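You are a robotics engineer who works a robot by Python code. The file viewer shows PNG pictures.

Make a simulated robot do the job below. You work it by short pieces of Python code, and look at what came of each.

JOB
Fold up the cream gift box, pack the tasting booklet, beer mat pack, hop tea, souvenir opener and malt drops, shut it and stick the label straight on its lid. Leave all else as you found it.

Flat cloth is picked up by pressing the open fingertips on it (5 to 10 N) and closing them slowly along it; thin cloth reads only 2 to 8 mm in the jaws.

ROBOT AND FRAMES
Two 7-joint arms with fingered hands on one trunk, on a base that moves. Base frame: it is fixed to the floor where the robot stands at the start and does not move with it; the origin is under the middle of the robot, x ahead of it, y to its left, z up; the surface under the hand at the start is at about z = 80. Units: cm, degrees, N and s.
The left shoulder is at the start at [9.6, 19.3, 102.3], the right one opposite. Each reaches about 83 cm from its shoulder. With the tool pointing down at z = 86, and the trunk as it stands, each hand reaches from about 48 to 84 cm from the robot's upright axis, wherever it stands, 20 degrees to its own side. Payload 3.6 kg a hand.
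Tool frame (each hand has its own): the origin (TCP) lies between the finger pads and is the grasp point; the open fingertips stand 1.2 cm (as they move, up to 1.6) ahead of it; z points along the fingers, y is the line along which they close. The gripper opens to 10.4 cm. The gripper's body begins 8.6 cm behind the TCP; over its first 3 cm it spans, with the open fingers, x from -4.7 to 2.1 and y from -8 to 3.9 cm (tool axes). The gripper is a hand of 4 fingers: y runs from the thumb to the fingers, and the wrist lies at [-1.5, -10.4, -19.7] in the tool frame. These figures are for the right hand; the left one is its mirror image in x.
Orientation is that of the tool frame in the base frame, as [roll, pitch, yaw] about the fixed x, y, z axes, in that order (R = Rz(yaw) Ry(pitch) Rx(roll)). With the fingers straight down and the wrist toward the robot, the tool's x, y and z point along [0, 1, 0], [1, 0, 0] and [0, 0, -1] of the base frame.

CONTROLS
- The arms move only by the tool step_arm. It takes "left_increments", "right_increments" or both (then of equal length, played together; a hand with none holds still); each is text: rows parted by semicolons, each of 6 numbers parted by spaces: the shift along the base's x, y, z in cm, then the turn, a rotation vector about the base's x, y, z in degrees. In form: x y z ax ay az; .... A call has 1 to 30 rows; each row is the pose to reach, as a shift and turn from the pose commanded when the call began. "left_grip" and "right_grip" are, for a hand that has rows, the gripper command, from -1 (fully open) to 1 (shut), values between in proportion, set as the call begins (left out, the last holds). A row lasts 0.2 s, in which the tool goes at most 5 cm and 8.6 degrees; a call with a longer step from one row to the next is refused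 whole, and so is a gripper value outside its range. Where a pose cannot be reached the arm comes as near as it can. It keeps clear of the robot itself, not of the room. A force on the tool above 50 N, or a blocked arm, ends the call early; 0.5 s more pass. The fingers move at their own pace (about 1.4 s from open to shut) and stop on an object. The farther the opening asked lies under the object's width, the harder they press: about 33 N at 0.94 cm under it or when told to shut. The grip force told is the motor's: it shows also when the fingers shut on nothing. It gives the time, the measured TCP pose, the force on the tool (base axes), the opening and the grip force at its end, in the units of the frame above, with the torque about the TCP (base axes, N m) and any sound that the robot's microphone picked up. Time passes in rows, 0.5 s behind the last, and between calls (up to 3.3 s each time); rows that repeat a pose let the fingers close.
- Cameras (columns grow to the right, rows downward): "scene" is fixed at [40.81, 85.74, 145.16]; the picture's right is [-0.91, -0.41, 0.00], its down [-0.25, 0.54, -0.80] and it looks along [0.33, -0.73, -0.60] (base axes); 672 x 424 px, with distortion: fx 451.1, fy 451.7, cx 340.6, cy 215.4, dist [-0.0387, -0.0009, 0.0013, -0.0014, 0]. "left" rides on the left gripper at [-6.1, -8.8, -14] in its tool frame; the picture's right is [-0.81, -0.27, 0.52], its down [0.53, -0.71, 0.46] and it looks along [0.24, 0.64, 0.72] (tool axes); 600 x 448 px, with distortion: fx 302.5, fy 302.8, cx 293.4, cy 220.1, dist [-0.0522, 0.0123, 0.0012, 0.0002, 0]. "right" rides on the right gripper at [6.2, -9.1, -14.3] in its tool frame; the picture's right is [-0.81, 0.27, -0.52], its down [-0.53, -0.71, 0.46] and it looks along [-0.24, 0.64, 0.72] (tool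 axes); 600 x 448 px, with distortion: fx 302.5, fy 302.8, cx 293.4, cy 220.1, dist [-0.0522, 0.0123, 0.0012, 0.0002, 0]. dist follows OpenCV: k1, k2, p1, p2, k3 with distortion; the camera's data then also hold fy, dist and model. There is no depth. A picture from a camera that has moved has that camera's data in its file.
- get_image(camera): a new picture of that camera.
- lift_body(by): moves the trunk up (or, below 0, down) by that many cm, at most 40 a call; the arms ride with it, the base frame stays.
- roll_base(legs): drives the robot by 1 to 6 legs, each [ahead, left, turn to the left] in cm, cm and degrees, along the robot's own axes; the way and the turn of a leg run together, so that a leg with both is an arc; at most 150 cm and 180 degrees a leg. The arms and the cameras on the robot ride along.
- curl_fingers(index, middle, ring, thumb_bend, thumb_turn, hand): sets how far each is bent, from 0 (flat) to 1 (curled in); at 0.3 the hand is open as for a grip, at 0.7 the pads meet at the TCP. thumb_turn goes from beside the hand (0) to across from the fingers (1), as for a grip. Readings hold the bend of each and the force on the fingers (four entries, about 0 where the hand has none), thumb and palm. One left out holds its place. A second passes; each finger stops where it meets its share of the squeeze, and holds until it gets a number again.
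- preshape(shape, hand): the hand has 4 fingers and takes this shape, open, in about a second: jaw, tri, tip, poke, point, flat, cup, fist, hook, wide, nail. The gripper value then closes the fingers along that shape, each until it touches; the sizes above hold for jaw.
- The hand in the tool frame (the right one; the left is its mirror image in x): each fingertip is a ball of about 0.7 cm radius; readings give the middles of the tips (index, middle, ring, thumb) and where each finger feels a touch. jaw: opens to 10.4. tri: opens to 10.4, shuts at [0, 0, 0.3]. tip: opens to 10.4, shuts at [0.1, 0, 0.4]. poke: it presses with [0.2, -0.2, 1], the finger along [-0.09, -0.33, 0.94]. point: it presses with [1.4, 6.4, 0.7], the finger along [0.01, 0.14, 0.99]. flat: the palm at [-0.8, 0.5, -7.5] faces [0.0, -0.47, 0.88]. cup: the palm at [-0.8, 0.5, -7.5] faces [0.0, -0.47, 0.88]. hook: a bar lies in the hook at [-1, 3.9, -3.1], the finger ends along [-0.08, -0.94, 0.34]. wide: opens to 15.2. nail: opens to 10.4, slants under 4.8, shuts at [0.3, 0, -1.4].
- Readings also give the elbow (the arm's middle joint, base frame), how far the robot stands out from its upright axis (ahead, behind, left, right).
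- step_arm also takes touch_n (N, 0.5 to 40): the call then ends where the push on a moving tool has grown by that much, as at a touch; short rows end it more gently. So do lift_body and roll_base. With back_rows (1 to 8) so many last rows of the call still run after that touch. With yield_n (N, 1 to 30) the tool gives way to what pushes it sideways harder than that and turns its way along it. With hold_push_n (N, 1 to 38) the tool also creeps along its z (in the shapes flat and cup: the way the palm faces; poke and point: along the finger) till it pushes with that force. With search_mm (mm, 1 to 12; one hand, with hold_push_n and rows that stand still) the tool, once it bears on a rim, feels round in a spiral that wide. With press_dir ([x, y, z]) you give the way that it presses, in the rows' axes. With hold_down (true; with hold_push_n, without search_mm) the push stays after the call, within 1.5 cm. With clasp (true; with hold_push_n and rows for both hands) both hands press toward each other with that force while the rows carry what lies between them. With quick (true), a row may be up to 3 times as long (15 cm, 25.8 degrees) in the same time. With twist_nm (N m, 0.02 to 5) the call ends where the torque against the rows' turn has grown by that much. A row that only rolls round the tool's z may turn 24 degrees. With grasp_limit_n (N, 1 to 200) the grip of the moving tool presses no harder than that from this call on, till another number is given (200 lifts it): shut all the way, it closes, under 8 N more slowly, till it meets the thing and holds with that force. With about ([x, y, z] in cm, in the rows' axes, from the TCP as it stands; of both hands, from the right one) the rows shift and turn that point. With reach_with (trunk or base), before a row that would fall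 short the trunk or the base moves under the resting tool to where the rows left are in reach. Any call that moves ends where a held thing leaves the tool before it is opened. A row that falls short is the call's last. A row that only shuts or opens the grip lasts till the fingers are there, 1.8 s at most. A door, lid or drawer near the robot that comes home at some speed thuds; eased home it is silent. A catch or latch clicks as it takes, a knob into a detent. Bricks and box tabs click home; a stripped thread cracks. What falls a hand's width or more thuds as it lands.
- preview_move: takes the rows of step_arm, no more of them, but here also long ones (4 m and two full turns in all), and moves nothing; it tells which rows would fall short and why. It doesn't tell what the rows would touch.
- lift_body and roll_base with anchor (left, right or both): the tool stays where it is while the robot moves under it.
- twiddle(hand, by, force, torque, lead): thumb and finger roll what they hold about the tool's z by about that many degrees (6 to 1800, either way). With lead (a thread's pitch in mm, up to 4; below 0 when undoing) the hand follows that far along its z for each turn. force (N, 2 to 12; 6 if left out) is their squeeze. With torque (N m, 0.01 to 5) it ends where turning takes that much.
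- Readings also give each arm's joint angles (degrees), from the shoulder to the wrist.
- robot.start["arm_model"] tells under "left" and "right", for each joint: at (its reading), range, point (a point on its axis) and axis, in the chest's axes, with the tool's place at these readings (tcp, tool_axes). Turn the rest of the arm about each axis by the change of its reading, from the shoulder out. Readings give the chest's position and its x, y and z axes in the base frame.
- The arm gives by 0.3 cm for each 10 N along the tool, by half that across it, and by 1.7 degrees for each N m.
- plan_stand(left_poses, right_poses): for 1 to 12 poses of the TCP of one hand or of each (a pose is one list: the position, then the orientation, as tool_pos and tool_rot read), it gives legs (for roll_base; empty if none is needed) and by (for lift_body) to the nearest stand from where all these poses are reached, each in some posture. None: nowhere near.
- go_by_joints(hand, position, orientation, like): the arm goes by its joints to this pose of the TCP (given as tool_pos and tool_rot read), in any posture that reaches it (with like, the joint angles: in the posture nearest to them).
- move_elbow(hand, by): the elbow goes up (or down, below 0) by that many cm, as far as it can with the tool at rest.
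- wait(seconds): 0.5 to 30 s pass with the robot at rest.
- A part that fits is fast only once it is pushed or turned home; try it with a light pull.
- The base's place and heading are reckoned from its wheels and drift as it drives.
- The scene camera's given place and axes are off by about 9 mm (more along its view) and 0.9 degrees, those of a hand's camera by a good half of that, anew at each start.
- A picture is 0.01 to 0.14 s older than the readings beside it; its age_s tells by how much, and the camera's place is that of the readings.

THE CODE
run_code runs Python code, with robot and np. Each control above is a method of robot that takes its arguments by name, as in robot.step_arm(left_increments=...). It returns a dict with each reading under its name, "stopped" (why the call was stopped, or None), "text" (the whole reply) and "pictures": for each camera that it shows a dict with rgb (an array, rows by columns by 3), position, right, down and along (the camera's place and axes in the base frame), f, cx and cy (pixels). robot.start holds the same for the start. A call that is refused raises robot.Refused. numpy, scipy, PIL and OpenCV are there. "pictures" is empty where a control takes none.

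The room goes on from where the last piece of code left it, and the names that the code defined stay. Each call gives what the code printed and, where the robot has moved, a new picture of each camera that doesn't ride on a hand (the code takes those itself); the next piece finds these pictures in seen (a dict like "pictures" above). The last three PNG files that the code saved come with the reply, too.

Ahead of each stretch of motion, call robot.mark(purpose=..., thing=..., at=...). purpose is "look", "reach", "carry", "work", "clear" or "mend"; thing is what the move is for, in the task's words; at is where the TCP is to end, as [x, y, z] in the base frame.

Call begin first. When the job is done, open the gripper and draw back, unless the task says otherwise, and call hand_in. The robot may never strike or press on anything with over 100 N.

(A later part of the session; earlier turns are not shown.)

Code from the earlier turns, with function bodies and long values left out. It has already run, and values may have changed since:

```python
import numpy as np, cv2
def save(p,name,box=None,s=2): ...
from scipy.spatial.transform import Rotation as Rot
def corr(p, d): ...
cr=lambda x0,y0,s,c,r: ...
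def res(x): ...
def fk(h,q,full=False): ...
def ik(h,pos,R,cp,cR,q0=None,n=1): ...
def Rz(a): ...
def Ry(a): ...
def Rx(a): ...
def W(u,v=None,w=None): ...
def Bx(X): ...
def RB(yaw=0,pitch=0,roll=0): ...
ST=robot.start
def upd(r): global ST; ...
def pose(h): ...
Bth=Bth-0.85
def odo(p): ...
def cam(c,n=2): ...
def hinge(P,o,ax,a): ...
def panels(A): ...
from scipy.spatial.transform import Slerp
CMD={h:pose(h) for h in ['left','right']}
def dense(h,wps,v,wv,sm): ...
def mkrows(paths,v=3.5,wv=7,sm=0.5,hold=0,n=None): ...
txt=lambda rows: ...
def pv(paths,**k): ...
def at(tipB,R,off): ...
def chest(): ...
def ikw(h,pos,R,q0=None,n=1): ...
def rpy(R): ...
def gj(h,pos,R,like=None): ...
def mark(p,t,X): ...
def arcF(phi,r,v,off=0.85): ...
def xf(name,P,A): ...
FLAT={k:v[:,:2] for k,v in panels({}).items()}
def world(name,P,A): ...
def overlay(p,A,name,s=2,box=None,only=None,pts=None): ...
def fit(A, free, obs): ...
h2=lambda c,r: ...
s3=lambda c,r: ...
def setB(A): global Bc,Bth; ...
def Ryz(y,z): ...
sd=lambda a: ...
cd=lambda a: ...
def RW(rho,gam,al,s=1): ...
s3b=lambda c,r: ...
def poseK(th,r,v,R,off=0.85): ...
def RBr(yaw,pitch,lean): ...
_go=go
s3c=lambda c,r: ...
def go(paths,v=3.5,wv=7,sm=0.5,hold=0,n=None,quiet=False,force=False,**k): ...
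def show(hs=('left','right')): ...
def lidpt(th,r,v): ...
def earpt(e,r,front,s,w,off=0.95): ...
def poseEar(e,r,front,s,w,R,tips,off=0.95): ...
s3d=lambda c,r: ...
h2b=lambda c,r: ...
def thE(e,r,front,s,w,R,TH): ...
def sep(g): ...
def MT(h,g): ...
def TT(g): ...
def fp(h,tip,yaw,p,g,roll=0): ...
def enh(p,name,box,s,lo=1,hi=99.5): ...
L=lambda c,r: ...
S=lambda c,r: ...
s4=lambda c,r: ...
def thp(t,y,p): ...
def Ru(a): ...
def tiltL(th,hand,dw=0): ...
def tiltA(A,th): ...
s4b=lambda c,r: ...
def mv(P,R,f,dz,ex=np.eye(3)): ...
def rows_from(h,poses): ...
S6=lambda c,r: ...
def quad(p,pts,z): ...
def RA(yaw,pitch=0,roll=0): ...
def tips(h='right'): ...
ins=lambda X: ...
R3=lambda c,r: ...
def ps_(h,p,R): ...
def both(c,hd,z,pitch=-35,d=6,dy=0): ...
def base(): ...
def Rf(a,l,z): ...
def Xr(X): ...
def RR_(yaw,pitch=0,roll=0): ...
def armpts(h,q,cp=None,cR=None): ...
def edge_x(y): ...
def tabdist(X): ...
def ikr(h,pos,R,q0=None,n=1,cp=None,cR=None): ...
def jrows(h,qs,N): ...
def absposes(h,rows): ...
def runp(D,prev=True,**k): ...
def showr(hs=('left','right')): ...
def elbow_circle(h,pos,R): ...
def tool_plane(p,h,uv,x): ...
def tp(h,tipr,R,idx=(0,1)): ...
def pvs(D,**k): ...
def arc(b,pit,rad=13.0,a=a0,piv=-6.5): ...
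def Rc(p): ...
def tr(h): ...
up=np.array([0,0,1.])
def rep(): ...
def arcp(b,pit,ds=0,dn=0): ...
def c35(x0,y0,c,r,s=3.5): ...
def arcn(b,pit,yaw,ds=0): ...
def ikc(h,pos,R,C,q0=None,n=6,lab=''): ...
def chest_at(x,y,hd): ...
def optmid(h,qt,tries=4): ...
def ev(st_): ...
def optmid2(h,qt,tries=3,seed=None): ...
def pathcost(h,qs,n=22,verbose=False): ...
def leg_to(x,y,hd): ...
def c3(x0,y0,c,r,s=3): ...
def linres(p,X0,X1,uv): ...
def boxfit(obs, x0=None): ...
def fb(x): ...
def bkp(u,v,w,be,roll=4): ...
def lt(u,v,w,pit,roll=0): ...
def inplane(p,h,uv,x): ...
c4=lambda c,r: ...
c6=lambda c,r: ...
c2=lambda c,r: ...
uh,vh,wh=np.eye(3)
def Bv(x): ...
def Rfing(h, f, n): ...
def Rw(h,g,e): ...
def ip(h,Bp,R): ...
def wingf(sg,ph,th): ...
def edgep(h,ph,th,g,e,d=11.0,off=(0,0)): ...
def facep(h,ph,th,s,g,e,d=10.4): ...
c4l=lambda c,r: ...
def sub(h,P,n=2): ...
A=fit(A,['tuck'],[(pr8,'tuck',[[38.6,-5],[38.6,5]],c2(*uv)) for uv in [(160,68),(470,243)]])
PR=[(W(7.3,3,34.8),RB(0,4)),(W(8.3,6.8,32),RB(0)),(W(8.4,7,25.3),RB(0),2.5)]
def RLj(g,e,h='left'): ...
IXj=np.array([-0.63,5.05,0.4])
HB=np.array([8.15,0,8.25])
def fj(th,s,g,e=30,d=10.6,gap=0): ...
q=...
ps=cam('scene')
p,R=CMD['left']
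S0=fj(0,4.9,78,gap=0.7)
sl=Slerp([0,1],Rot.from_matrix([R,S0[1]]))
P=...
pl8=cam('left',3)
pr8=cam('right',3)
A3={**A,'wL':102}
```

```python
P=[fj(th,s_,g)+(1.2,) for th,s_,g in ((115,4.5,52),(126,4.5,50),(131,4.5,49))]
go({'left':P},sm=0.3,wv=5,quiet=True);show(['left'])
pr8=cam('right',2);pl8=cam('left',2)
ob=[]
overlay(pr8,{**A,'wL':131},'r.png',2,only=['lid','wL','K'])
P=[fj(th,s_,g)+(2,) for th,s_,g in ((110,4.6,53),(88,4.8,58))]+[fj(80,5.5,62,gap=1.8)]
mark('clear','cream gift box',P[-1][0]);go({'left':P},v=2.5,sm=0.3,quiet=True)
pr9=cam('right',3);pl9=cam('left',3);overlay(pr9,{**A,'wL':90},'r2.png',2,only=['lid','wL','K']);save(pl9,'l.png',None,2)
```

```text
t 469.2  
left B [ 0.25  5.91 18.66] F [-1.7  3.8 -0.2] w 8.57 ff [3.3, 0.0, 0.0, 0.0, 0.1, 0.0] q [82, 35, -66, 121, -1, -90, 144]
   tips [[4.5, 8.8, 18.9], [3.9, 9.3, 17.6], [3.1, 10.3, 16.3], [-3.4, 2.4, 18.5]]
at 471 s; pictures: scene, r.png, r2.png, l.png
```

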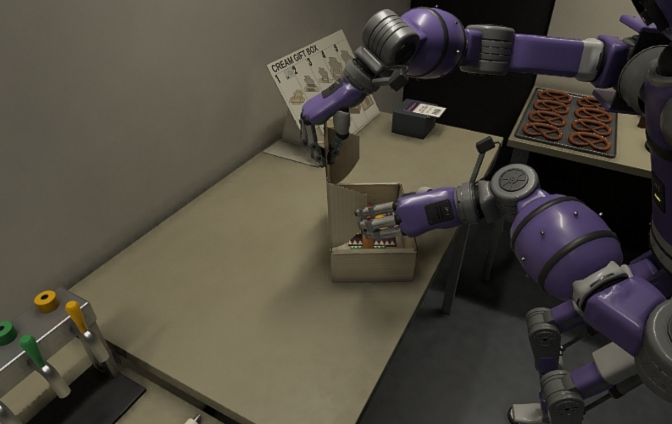

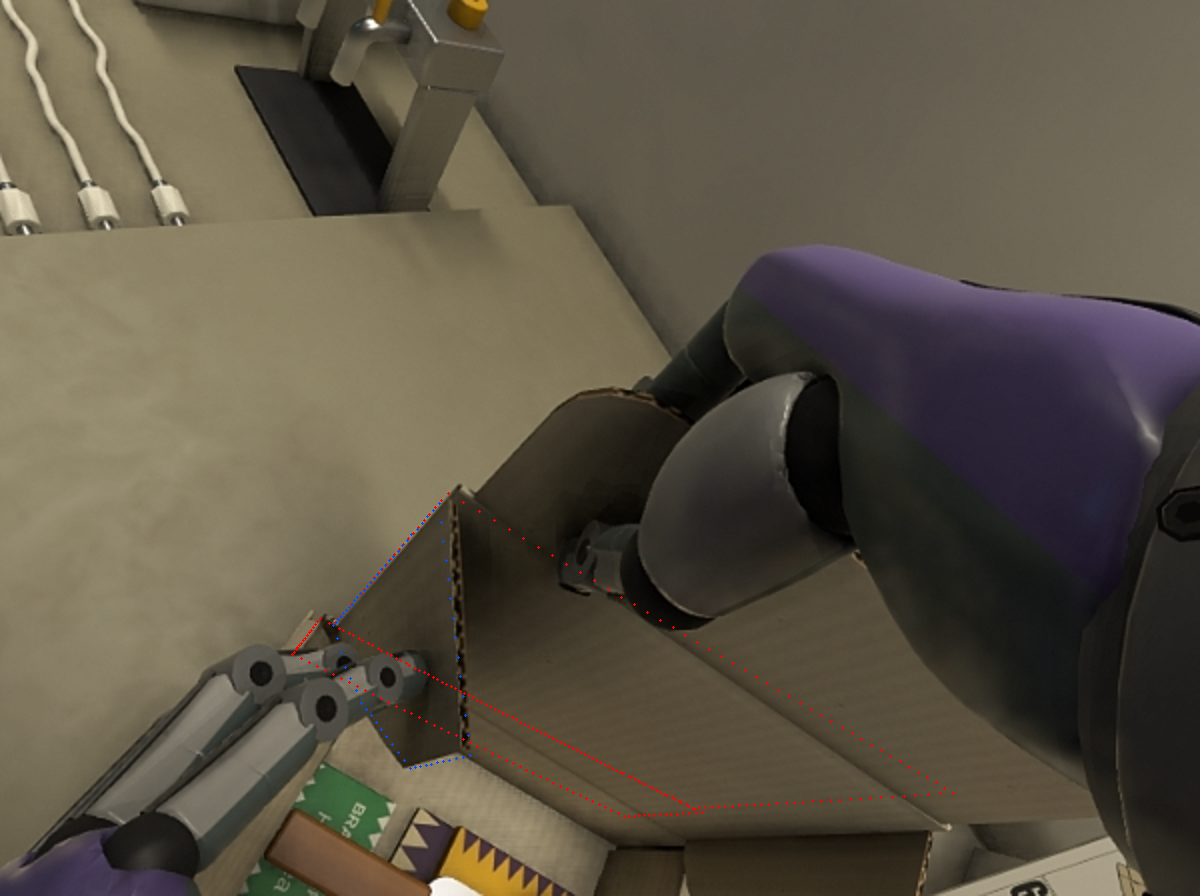

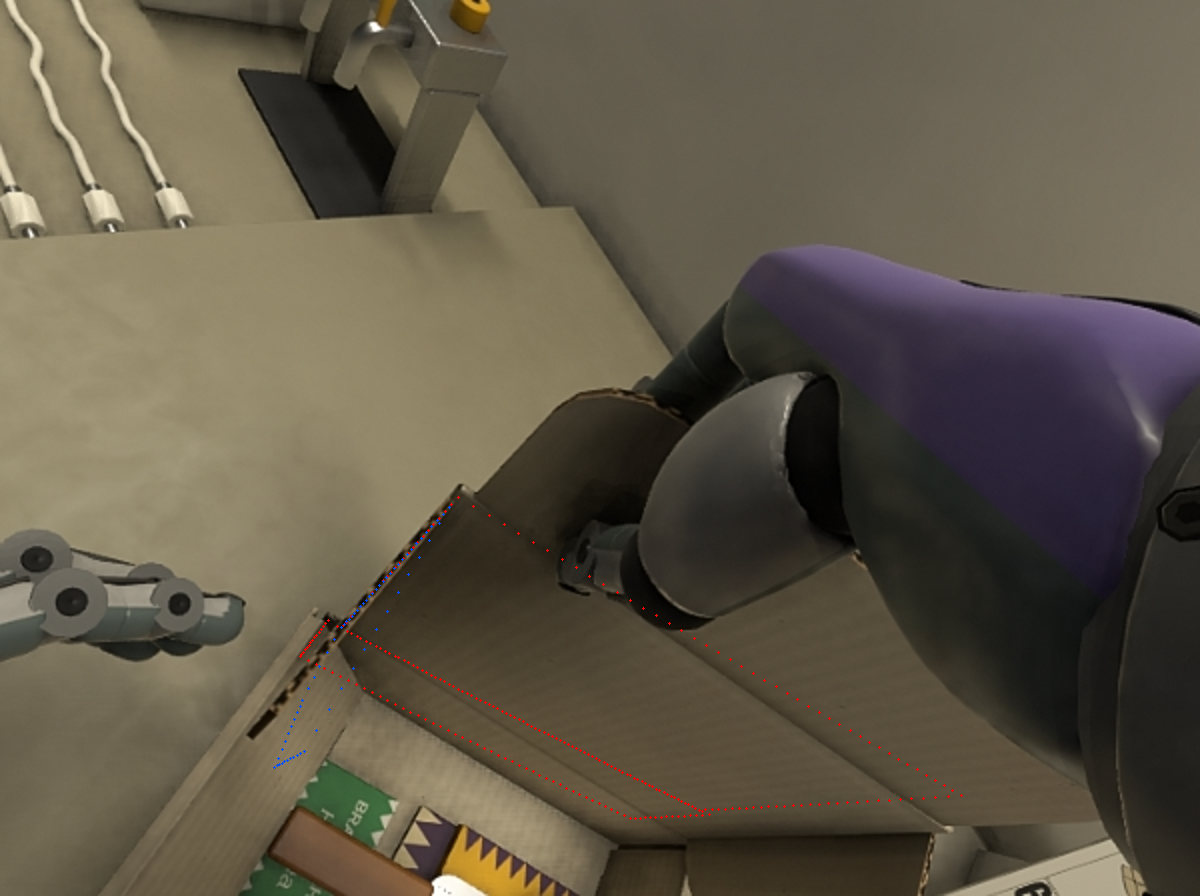

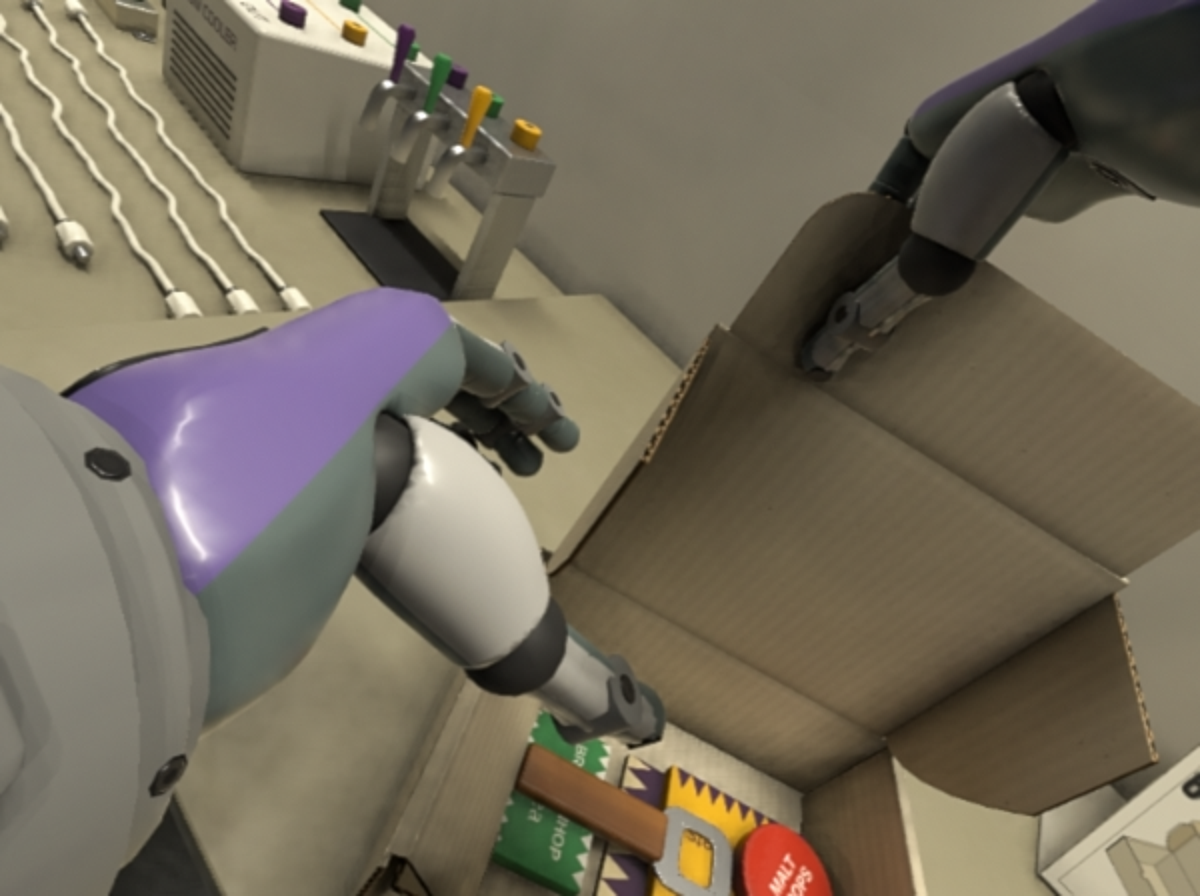

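```python
import inspect
ps=cam('scene',4);pl=cam('left',4);pr=cam('right',4)
overlay(ps,None,'s.png',2);overlay(pl,None,'l.png',2);overlay(pr,None,'r.png',2)
show()
print({k:v.tolist() for k,v in FLAT.items()})
```

```text
t 470.6  
left B [-1.28 13.04 18.69] F [ 0.3 -0.2  0.7] w 8.5 ff [0.1, 0.0, 0.1, 0.0, 0.1, 0.1] q [78, 58, -62, 130, 9, -65, 140]
   tips [[3.4, 14.8, 19.1], [3.0, 15.5, 17.6], [2.5, 16.7, 16.3], [-5.6, 10.5, 18.5]]
right B [ 8.4   6.95 25.2 ] F [ 1.1 -0.6  0.4] w 0.0 ff [17.6, 9.8, 4.6, 0.1, 31.9, 0.1] q [121, -1, -74, 54, 59, -75, 40]
   tips [[8.8, 7.6, 24.8], [8.7, 5.7, 24.9], [8.7, 4.2, 25.3], [7.6, 6.9, 25.0]]
{'base': [[-7.95, -11.95], [-7.95, 11.95], [7.95, 11.95], [7.95, -11.95]], 'F': [[-7.95, -11.8], [-7.95, 11.8], [-15.8, 11.8], [-15.8, 1.0], [-14.8, 0.0], [-15.8, -1.0], [-15.8, -11.8]], 'K': [[7.95, -11.8], [7.95, 11.8], [15.8, 11.8], [15.8, -11.8]], 'lid': [[15.8, -11.1], [15.8, 11.1], [31.25, 11.1], [31.25, -11.1]], 'tuck': [[31.25, -10.55], [31.25, 10.55], [36.6, 10.55], [38.0, 10.0], [38.6, 8.6], [38.6, -8.6], [38.0, -10.0], [36.6, -10.55]], 'wL': [[15.9, 11.1], [16.5, 13.2], [18.0, 15.0], [22.6, 17.95], [28.2, 17.95], [30.5, 11.1]], 'eKL': [[8.15, 11.8], [8.15, 19.33], [14.0, 19.33], [15.2, 17.0], [15.5, 11.8]], 'eFL': [[-8.25, 11.8], [-8.25, 19.33], [-14.1, 19.33], [-15.3, 17.0], [-15.6, 11.8]], 'sL': [[-8.05, 11.95], [-8.05, 20.0], [8.05, 20.0], [8.05, 11.95]], 'aL': [[-7.65, 20.0], [-7.65, 20.7], [7.65, 20.7], [7.65, 20.0]], 'bL': [[-7.6, 20.7], [-7.35, 28.35], [7.35, 28.35], [7.6, 20.7]], 'wR': [[15.9, -11.1], [16.5, -13.2], [18.0, -15.0], [22.6, -17.95], [28.2, -17.95], [30.5, -11.1]], 'eKR': [[8.15, -11.8], [8.15, -19.33], [14.0, -19.33], [15.2, -17.0], [15.5, -11.8]], 'eFR': [[-8.25, -11.8], [-8.25, -19.33], [-14.1, -19.33],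 [-15.3, -17.0], [-15.6, -11.8]], 'sR': [[-8.05, -11.95], [-8.05, -20.0], [8.05, -20.0], [8.05, -11.95]], 'aR': [[-7.65, -20.0], [-7.65, -20.7], [7.65, -20.7], [7.65, -20.0]], 'bR': [[-7.6, -20.7], [-7.35, -28.35], [7.35, -28.35], [7.6, -20.7]]}
at 471 s; pictures: s.png, l.png, r.png
```

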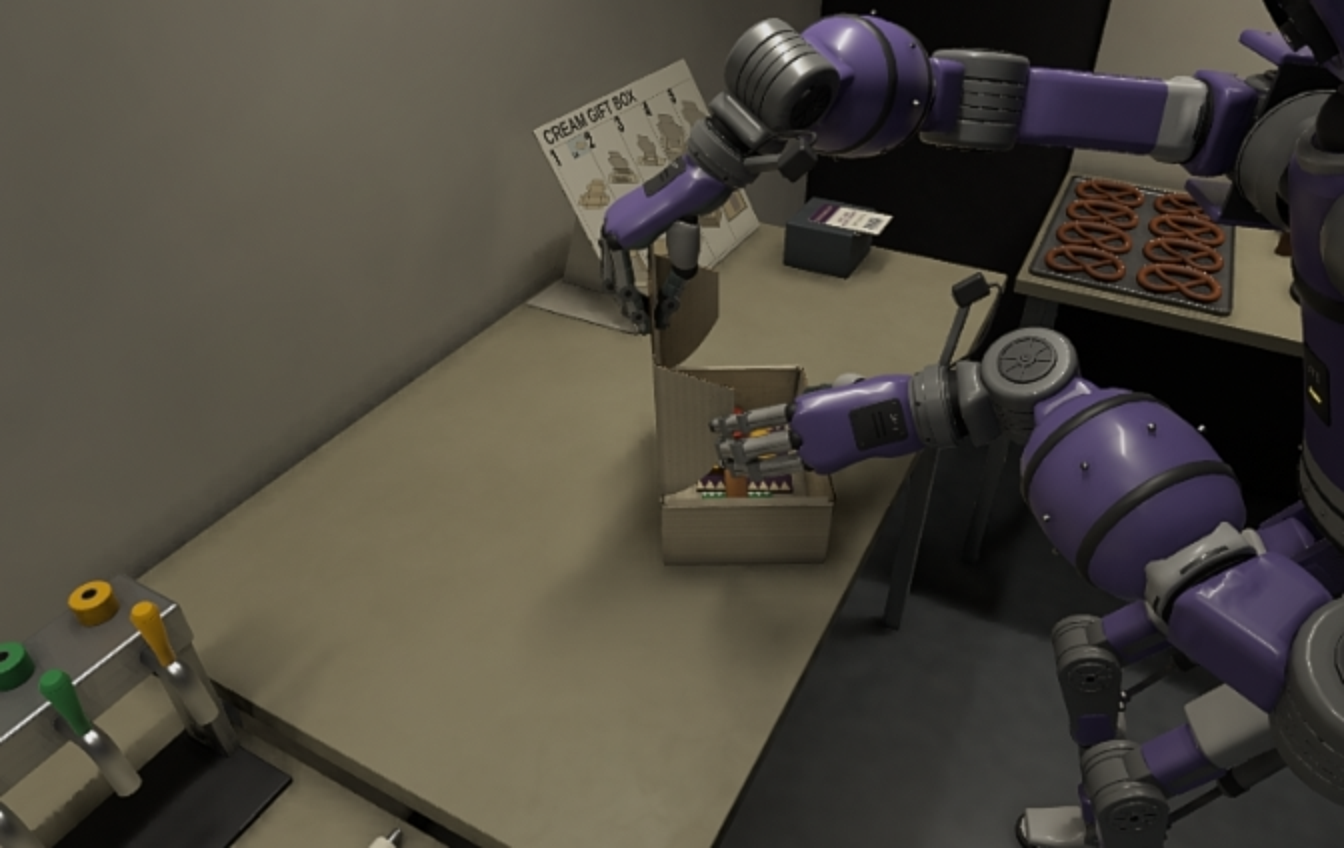

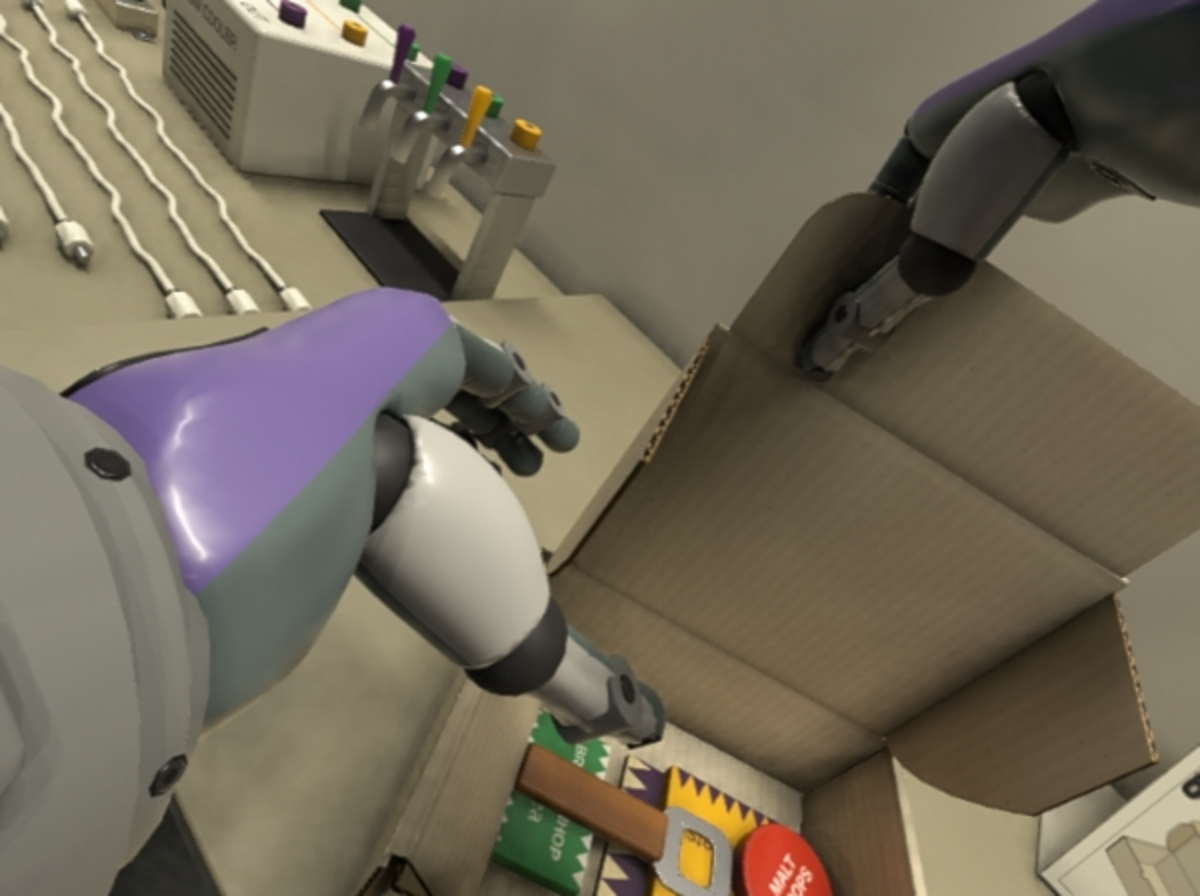

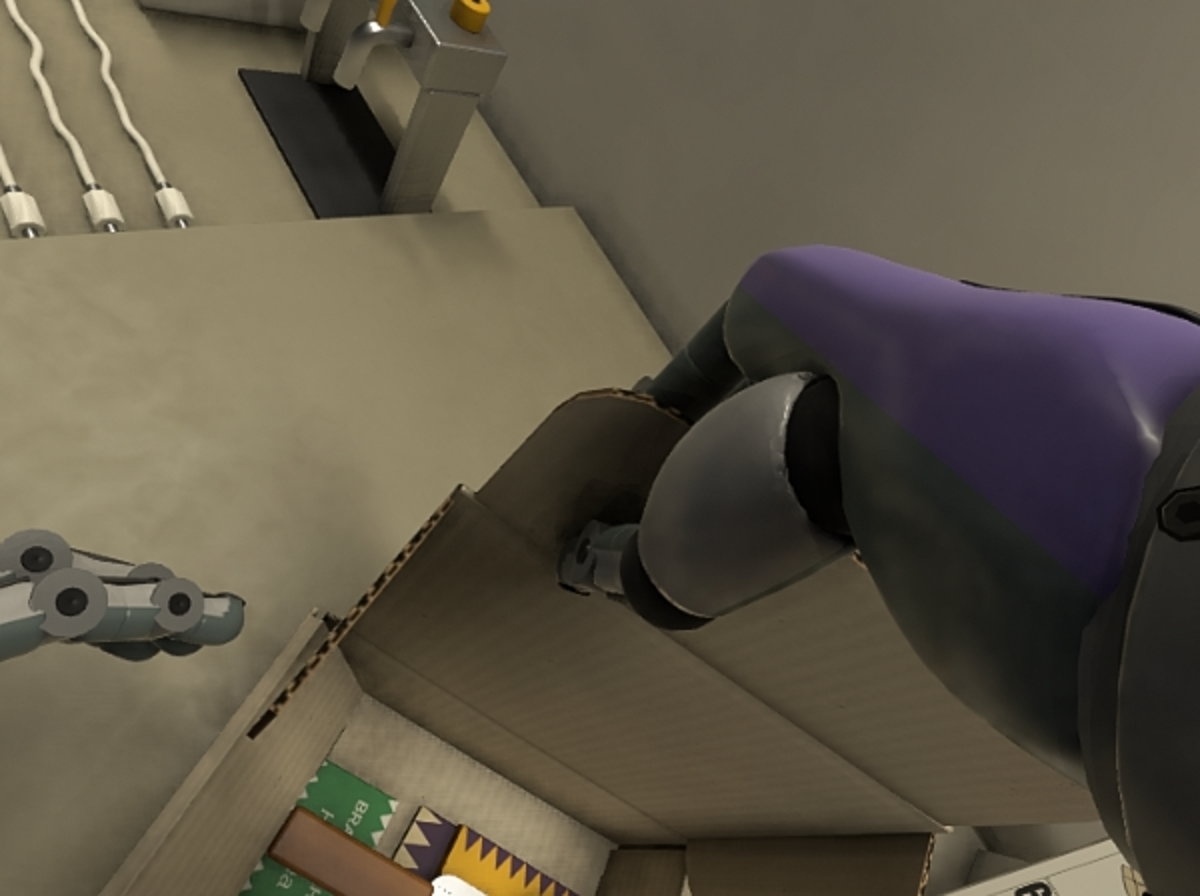

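```python
obs=[(pl,'lid',[31.25,11.1],c2(725,328)),(pl,'lid',[31.25,-11.1],c2(1127,580)),(pl,'wR',[28.2,-17.95],c2(1155,760)),(pl,'wL',[28.2,17.95],c2(645,462)),(pl,'wR',[22.6,-17.95],c2(1040,812)),
(pr,'lid',[31.25,11.1],c2(462,486)),(pr,'lid',[31.25,-11.1],c2(948,828)),(pr,'wL',[28.2,17.95],c2(252,737)),
(pl,'K',[[15.8,-11],[15.8,11]],c2(620,590)),(pl,'K',[[15.8,-11],[15.8,11]],c2(860,727)),
(pr,'K',[[15.8,-11],[15.8,11]],c2(400,670)),(pr,'K',[[15.8,-11],[15.8,11]],c2(650,820)),
(pr,'K',[[7.95,-11],[7.95,11]],c2(400,716)),(pr,'K',[[7.95,-11],[7.95,11]],c2(580,826)),
(pl,'K',[[7.95,-11],[7.95,11]],c2(780,782)),
(ps,'base',[7.95,11.95],c2(665,562)),(ps,'base',[-7.95,11.95],c2(828,560))]
A['wL']=87
A1=fit(A,['x','y','yaw','K','lid','wL','wR'],obs)
overlay(ps,A1,'s.png',4,box=(290,100,450,300));overlay(pl,A1,'l.png',2);overlay(pr,A1,'r.png',2)
```

```text
{'x': 66.64, 'y': 11.46, 'yaw': 26.37, 'K': 88.96, 'lid': -1.0, 'wL': 85.55, 'wR': 84.7} res [-4.9 -2.7  0.4 -0.1  3.2 -0.8 -0.2 -0.2 -1.7  0.4 -6.6  2.5  5.1  1.9
  3.  -4.4  1.5 -1.7  0.6 -0.5  1.5 -1.  -1.8  2.8  0.1 -0.3 -2. ]
at 471 s; pictures: s.png, l.png, r.png
```

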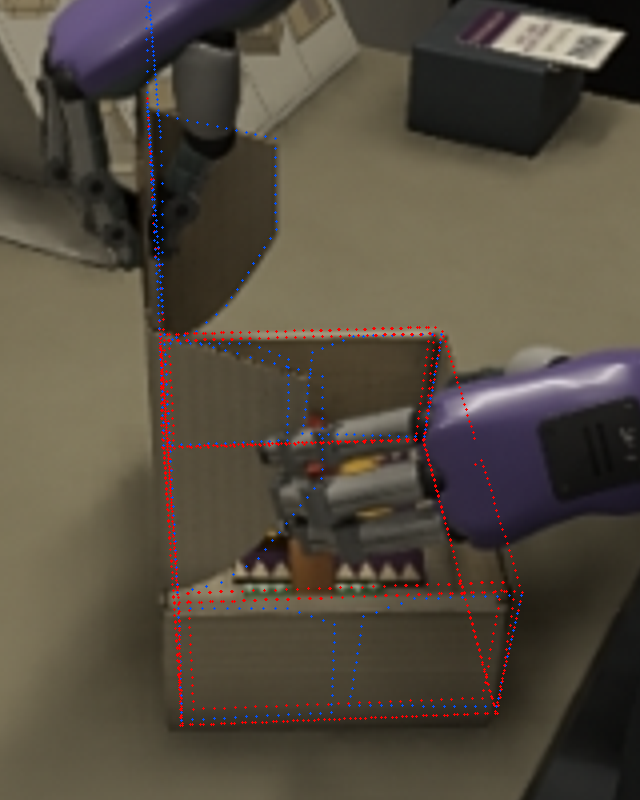

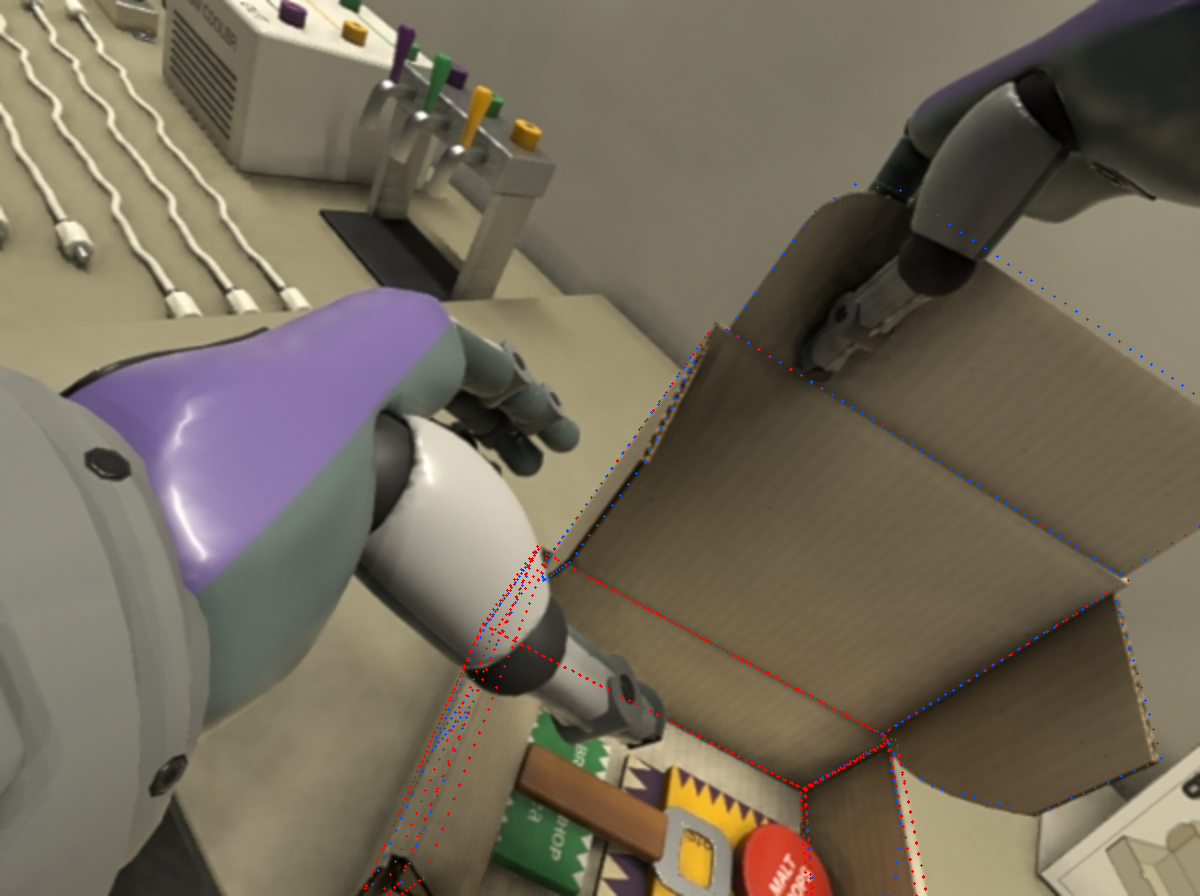

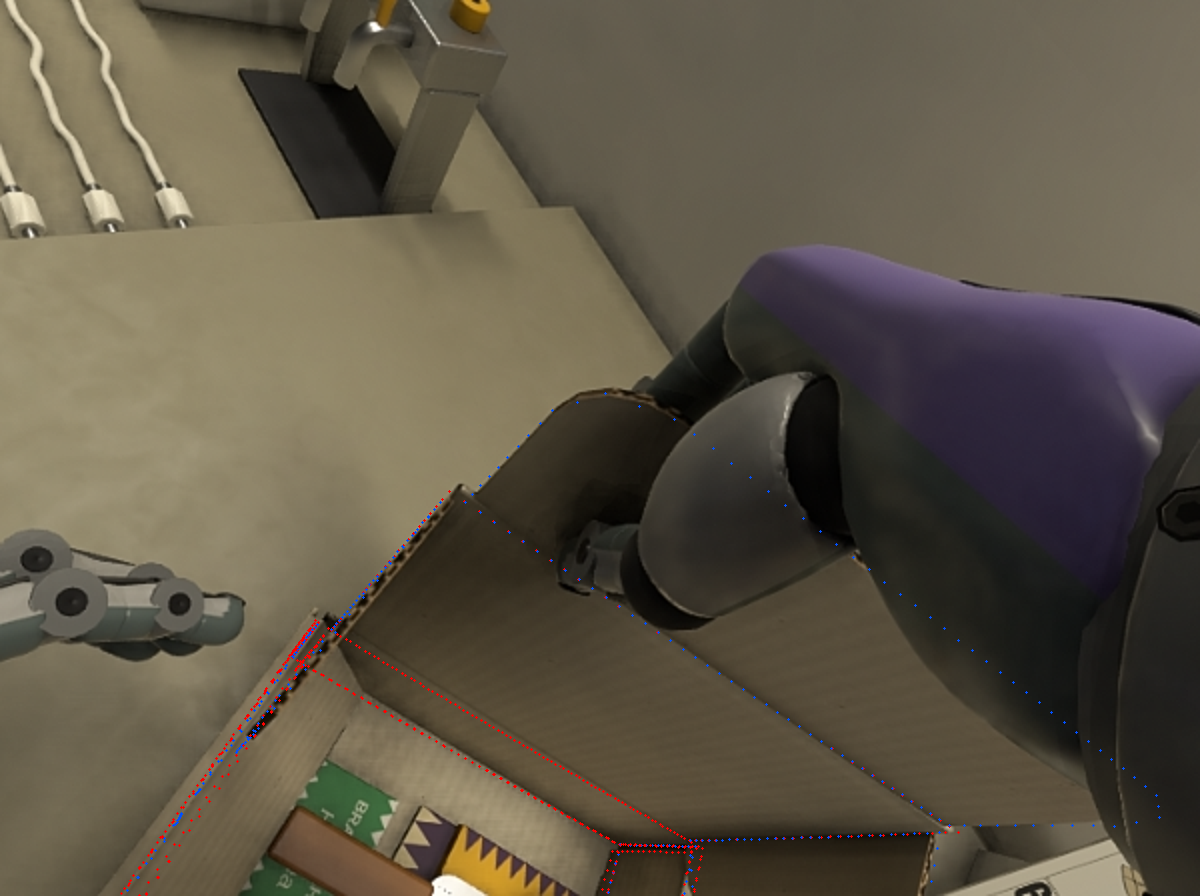

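```python
A=A1;setB(A);show()
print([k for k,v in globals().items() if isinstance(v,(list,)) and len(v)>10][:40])
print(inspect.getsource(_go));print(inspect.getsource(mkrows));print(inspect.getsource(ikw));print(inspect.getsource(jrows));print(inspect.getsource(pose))
print(ST['text'])
print(CMD)
```

```text
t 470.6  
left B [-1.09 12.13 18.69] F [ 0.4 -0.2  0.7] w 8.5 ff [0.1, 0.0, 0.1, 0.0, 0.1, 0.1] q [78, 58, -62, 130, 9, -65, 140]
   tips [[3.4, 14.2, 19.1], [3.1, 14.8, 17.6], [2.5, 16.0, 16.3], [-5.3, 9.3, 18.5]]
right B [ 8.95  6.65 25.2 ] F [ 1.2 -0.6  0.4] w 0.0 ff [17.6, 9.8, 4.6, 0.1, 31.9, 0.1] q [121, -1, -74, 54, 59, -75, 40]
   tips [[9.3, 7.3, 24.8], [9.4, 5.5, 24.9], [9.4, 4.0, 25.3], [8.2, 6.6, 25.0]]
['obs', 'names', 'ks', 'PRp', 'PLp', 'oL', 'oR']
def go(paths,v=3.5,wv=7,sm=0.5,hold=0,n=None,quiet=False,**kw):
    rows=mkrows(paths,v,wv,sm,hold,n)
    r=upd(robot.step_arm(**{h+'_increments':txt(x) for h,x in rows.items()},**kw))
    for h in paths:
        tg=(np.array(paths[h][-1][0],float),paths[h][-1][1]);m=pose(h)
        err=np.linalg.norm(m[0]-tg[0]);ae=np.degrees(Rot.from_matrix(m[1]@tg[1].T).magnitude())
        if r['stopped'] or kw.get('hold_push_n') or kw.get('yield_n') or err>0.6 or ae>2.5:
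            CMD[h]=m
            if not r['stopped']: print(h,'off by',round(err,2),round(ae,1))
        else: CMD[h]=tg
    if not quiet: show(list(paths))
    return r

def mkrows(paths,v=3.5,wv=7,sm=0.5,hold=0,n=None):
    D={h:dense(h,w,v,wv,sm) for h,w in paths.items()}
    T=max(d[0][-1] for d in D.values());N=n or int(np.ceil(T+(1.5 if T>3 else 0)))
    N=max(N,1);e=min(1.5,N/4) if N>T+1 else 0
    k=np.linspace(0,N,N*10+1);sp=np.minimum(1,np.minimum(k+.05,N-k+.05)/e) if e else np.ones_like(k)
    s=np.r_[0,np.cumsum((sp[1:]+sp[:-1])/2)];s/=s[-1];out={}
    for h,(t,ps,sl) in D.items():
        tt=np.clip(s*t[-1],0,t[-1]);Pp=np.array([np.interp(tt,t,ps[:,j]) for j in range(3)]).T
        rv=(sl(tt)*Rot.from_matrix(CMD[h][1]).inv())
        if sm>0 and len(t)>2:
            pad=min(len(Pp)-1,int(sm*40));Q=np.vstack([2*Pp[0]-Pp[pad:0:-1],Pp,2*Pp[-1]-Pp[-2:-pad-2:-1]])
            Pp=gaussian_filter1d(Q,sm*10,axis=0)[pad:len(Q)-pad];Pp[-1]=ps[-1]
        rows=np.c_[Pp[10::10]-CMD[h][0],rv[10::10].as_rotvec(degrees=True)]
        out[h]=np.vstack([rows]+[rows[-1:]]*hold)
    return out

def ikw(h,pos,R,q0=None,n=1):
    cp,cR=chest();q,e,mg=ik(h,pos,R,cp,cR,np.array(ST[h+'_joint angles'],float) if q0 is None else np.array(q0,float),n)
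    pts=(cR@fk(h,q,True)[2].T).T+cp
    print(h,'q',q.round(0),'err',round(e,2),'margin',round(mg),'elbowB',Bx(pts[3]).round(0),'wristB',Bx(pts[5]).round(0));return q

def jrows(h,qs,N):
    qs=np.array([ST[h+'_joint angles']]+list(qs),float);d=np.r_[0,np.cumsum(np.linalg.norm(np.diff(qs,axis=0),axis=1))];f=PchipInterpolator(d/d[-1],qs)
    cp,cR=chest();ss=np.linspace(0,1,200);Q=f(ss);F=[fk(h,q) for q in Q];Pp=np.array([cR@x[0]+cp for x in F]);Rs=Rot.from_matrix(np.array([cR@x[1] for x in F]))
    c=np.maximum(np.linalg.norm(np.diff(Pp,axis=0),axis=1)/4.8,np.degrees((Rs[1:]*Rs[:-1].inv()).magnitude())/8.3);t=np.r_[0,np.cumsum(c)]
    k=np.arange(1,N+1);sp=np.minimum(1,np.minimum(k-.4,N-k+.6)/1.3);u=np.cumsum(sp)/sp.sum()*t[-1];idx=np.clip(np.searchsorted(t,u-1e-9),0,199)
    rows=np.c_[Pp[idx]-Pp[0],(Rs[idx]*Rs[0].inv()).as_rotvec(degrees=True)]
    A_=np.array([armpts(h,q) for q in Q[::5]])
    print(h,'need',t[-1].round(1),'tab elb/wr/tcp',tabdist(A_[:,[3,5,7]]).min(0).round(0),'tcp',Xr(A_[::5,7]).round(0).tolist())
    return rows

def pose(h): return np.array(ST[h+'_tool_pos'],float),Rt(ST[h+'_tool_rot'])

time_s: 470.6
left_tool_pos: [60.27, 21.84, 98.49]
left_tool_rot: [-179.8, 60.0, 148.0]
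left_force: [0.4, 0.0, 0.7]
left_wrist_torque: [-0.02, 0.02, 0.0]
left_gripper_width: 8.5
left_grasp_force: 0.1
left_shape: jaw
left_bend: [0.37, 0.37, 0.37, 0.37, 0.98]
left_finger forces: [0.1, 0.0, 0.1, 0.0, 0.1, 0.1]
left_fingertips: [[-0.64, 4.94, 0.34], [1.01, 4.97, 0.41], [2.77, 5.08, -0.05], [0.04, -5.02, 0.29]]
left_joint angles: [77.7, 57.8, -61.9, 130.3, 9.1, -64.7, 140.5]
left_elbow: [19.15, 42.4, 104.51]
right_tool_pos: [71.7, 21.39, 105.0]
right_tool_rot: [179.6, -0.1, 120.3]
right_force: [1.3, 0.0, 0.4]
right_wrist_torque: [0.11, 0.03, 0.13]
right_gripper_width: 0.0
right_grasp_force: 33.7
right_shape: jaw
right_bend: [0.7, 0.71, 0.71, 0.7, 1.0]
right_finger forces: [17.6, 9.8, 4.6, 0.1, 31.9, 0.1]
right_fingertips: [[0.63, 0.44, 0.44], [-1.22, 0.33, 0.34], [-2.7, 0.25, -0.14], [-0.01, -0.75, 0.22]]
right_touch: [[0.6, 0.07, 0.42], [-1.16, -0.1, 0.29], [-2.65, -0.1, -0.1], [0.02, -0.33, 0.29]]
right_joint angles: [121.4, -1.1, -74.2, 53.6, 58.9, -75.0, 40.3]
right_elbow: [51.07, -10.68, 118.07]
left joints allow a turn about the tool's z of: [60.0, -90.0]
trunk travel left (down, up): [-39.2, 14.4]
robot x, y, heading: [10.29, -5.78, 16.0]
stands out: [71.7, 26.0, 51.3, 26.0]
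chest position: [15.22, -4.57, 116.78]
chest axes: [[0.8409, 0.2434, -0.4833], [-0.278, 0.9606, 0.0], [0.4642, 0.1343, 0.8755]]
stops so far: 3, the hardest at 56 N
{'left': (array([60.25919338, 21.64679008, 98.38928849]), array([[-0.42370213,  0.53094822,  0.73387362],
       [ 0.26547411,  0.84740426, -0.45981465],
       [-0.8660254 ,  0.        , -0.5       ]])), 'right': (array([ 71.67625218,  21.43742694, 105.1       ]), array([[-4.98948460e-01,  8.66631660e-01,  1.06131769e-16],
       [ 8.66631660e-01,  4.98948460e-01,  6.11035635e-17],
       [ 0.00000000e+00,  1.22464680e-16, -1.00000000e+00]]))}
at 471 s; pictures: none, as the robot has not moved
```

```python
SND=[]
def upd(r):
    global ST
    ST=r
    for l in r['text'].split('\n'):
        if any(w in l.lower() for w in ('sound','heard','click','thud','microphone')): SND.append((r['time_s'],l));print('SOUND',r['time_s'],l)
    return r
def en2(p,name,box,s,g=0.6):
    a=(255*(p['rgb']/255.)**g).astype(np.uint8);save(a,name,box,s)
en2(pr,'r.png',(100,225,260,385),6);en2(pl,'l.png',(240,145,400,305),6);en2(pl,'l2.png',(400,270,600,448),5)
print(Bx(pr['position']),Bx(pl['position']))
```

```text
[-0.43140263 11.93270542 38.91869099] [-14.55170236  15.42838567  31.94669787]
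at 471 s; pictures: r.png, l.png, l2.png
```

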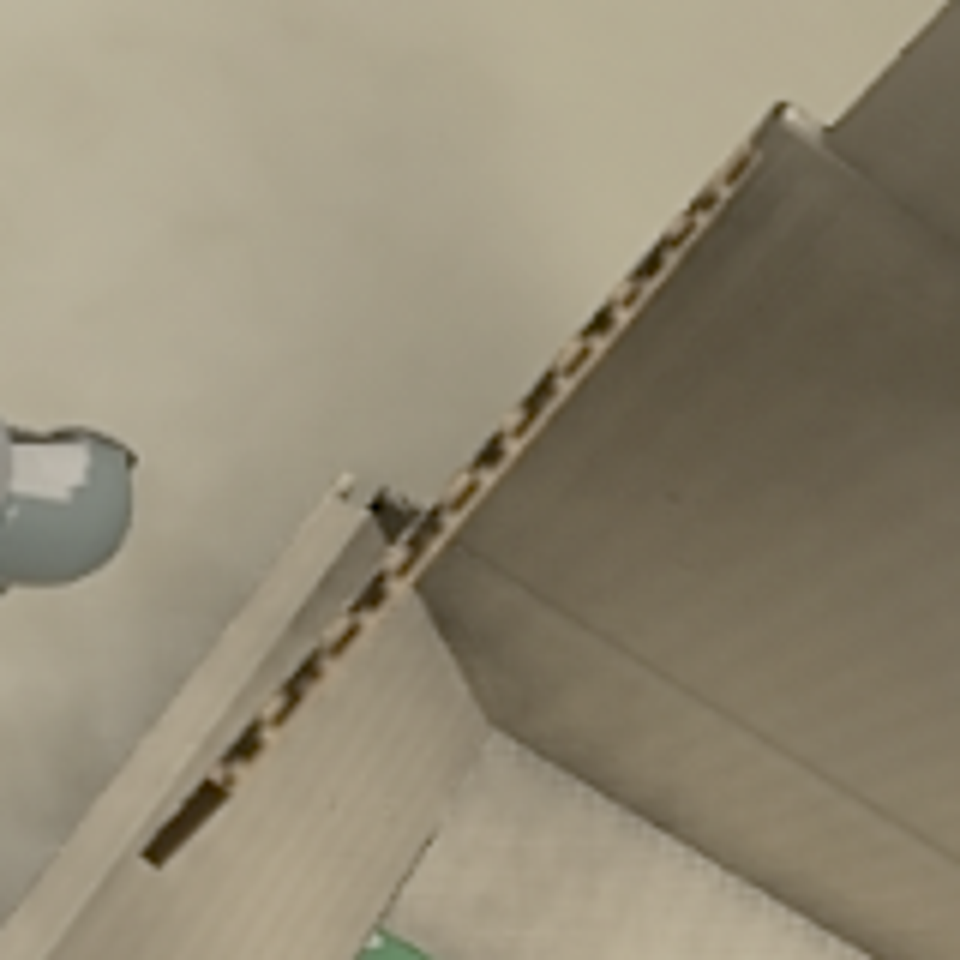

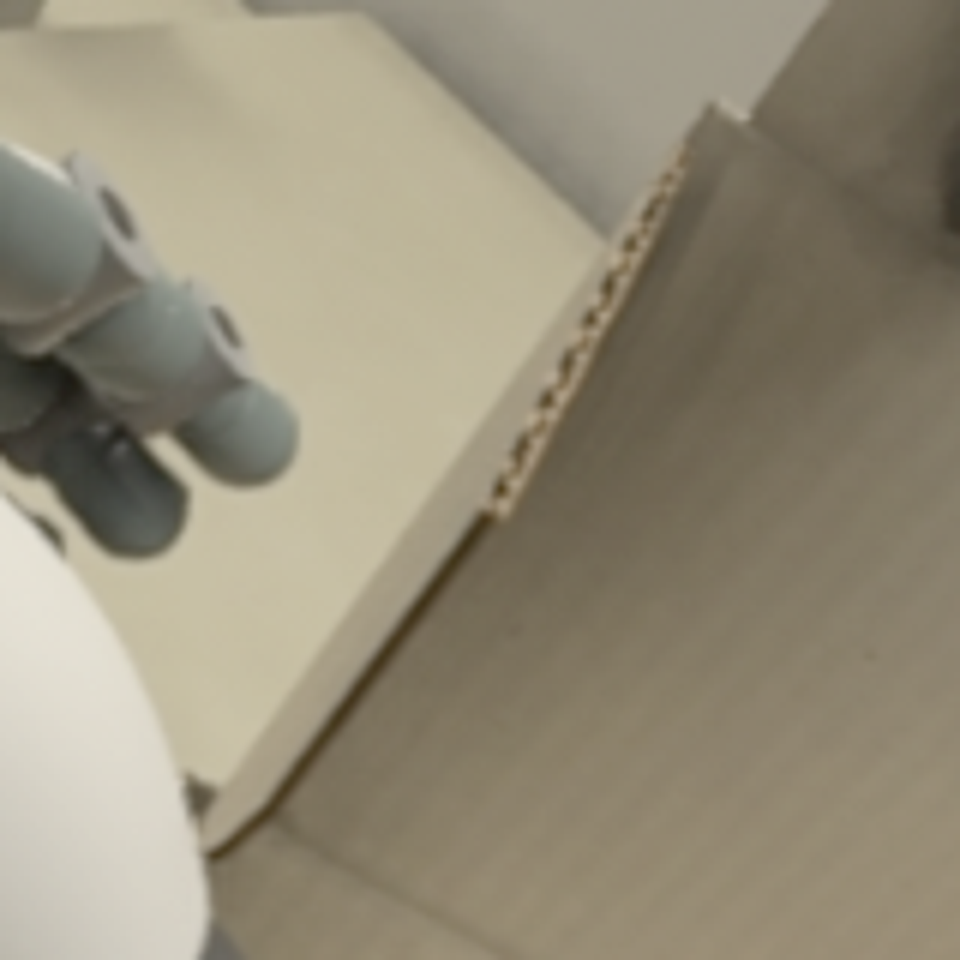

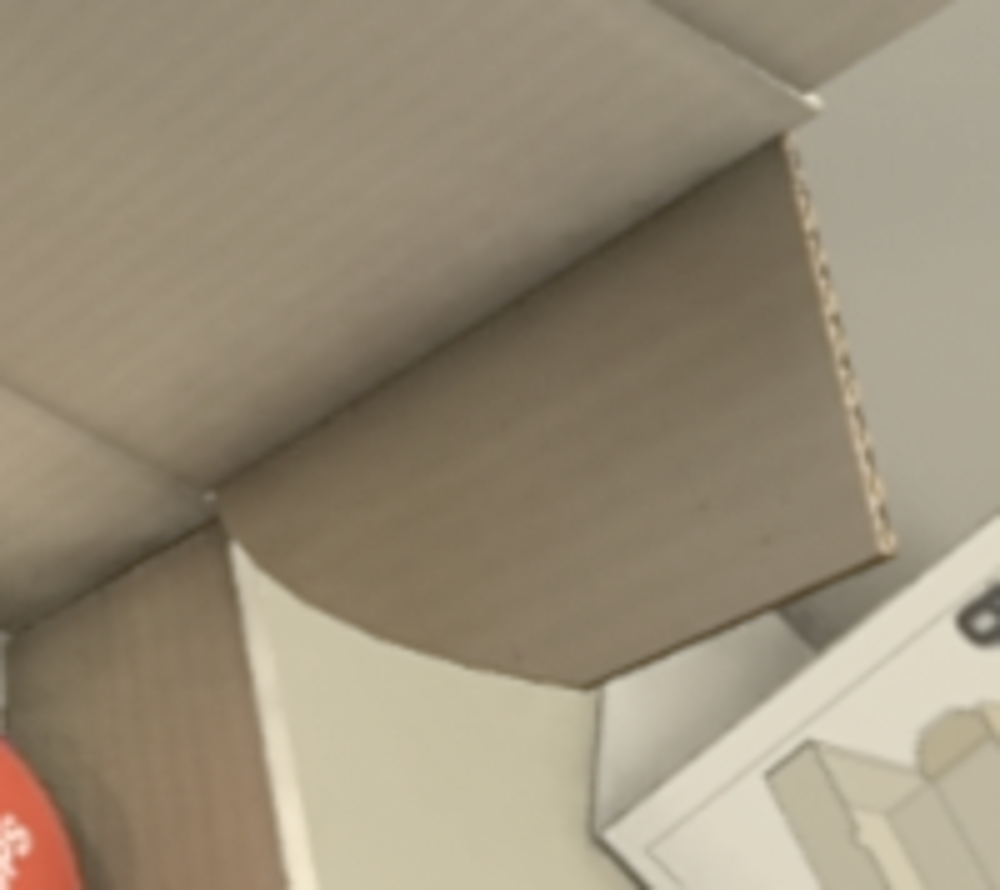

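```python
P=[fj(th,5.5,g) for th,g in ((86,62),(100,60),(115,58),(130,55),(147,52))]
print([Bx(p[0]+p[1]@IXj).round(1).tolist() for p in P],IXj)
mark('work','cream gift box',P[-1][0])
r=go({'left':P},v=1.6,wv=4,sm=0.4)
show(['right'])
pr=cam('right',3);pl=cam('left',3)
overlay(pr,{**A,'wL':147},'r.png',2,only=['lid','wL','K','base']);overlay(pl,{**A,'wL':147},'l.png',2,only=['lid','wL','K','base'])
```

```text
[[2.9, 12.3, 18.9], [2.8, 11.0, 18.9], [3.0, 9.5, 18.9], [3.6, 8.2, 18.9], [4.6, 7.0, 18.9]] [-0.63  5.05  0.4 ]
t 472.5  
left B [ 0.33  4.46 18.53] F [-3.3  3.1 -0.3] w 8.6 ff [4.2, 0.1, 0.0, 0.0, 0.0, 0.0] q [82, 38, -67, 123, 2, -82, 142]
   tips [[4.7, 7.1, 18.7], [4.1, 7.6, 17.4], [3.4, 8.7, 16.2], [-3.5, 1.2, 18.4]]
t 472.5  
right B [ 8.99  6.66 25.23] F [ 2.2 -3.3 -0.2] w 0.0 ff [18.1, 10.2, 4.7, 0.0, 30.8, 0.1] q [121, -1, -74, 54, 59, -75, 40]
   tips [[9.4, 7.3, 24.8], [9.4, 5.7, 24.9], [9.4, 4.0, 25.4], [8.3, 6.7, 25.1]]
at 472 s; pictures: scene, r.png, l.png
```

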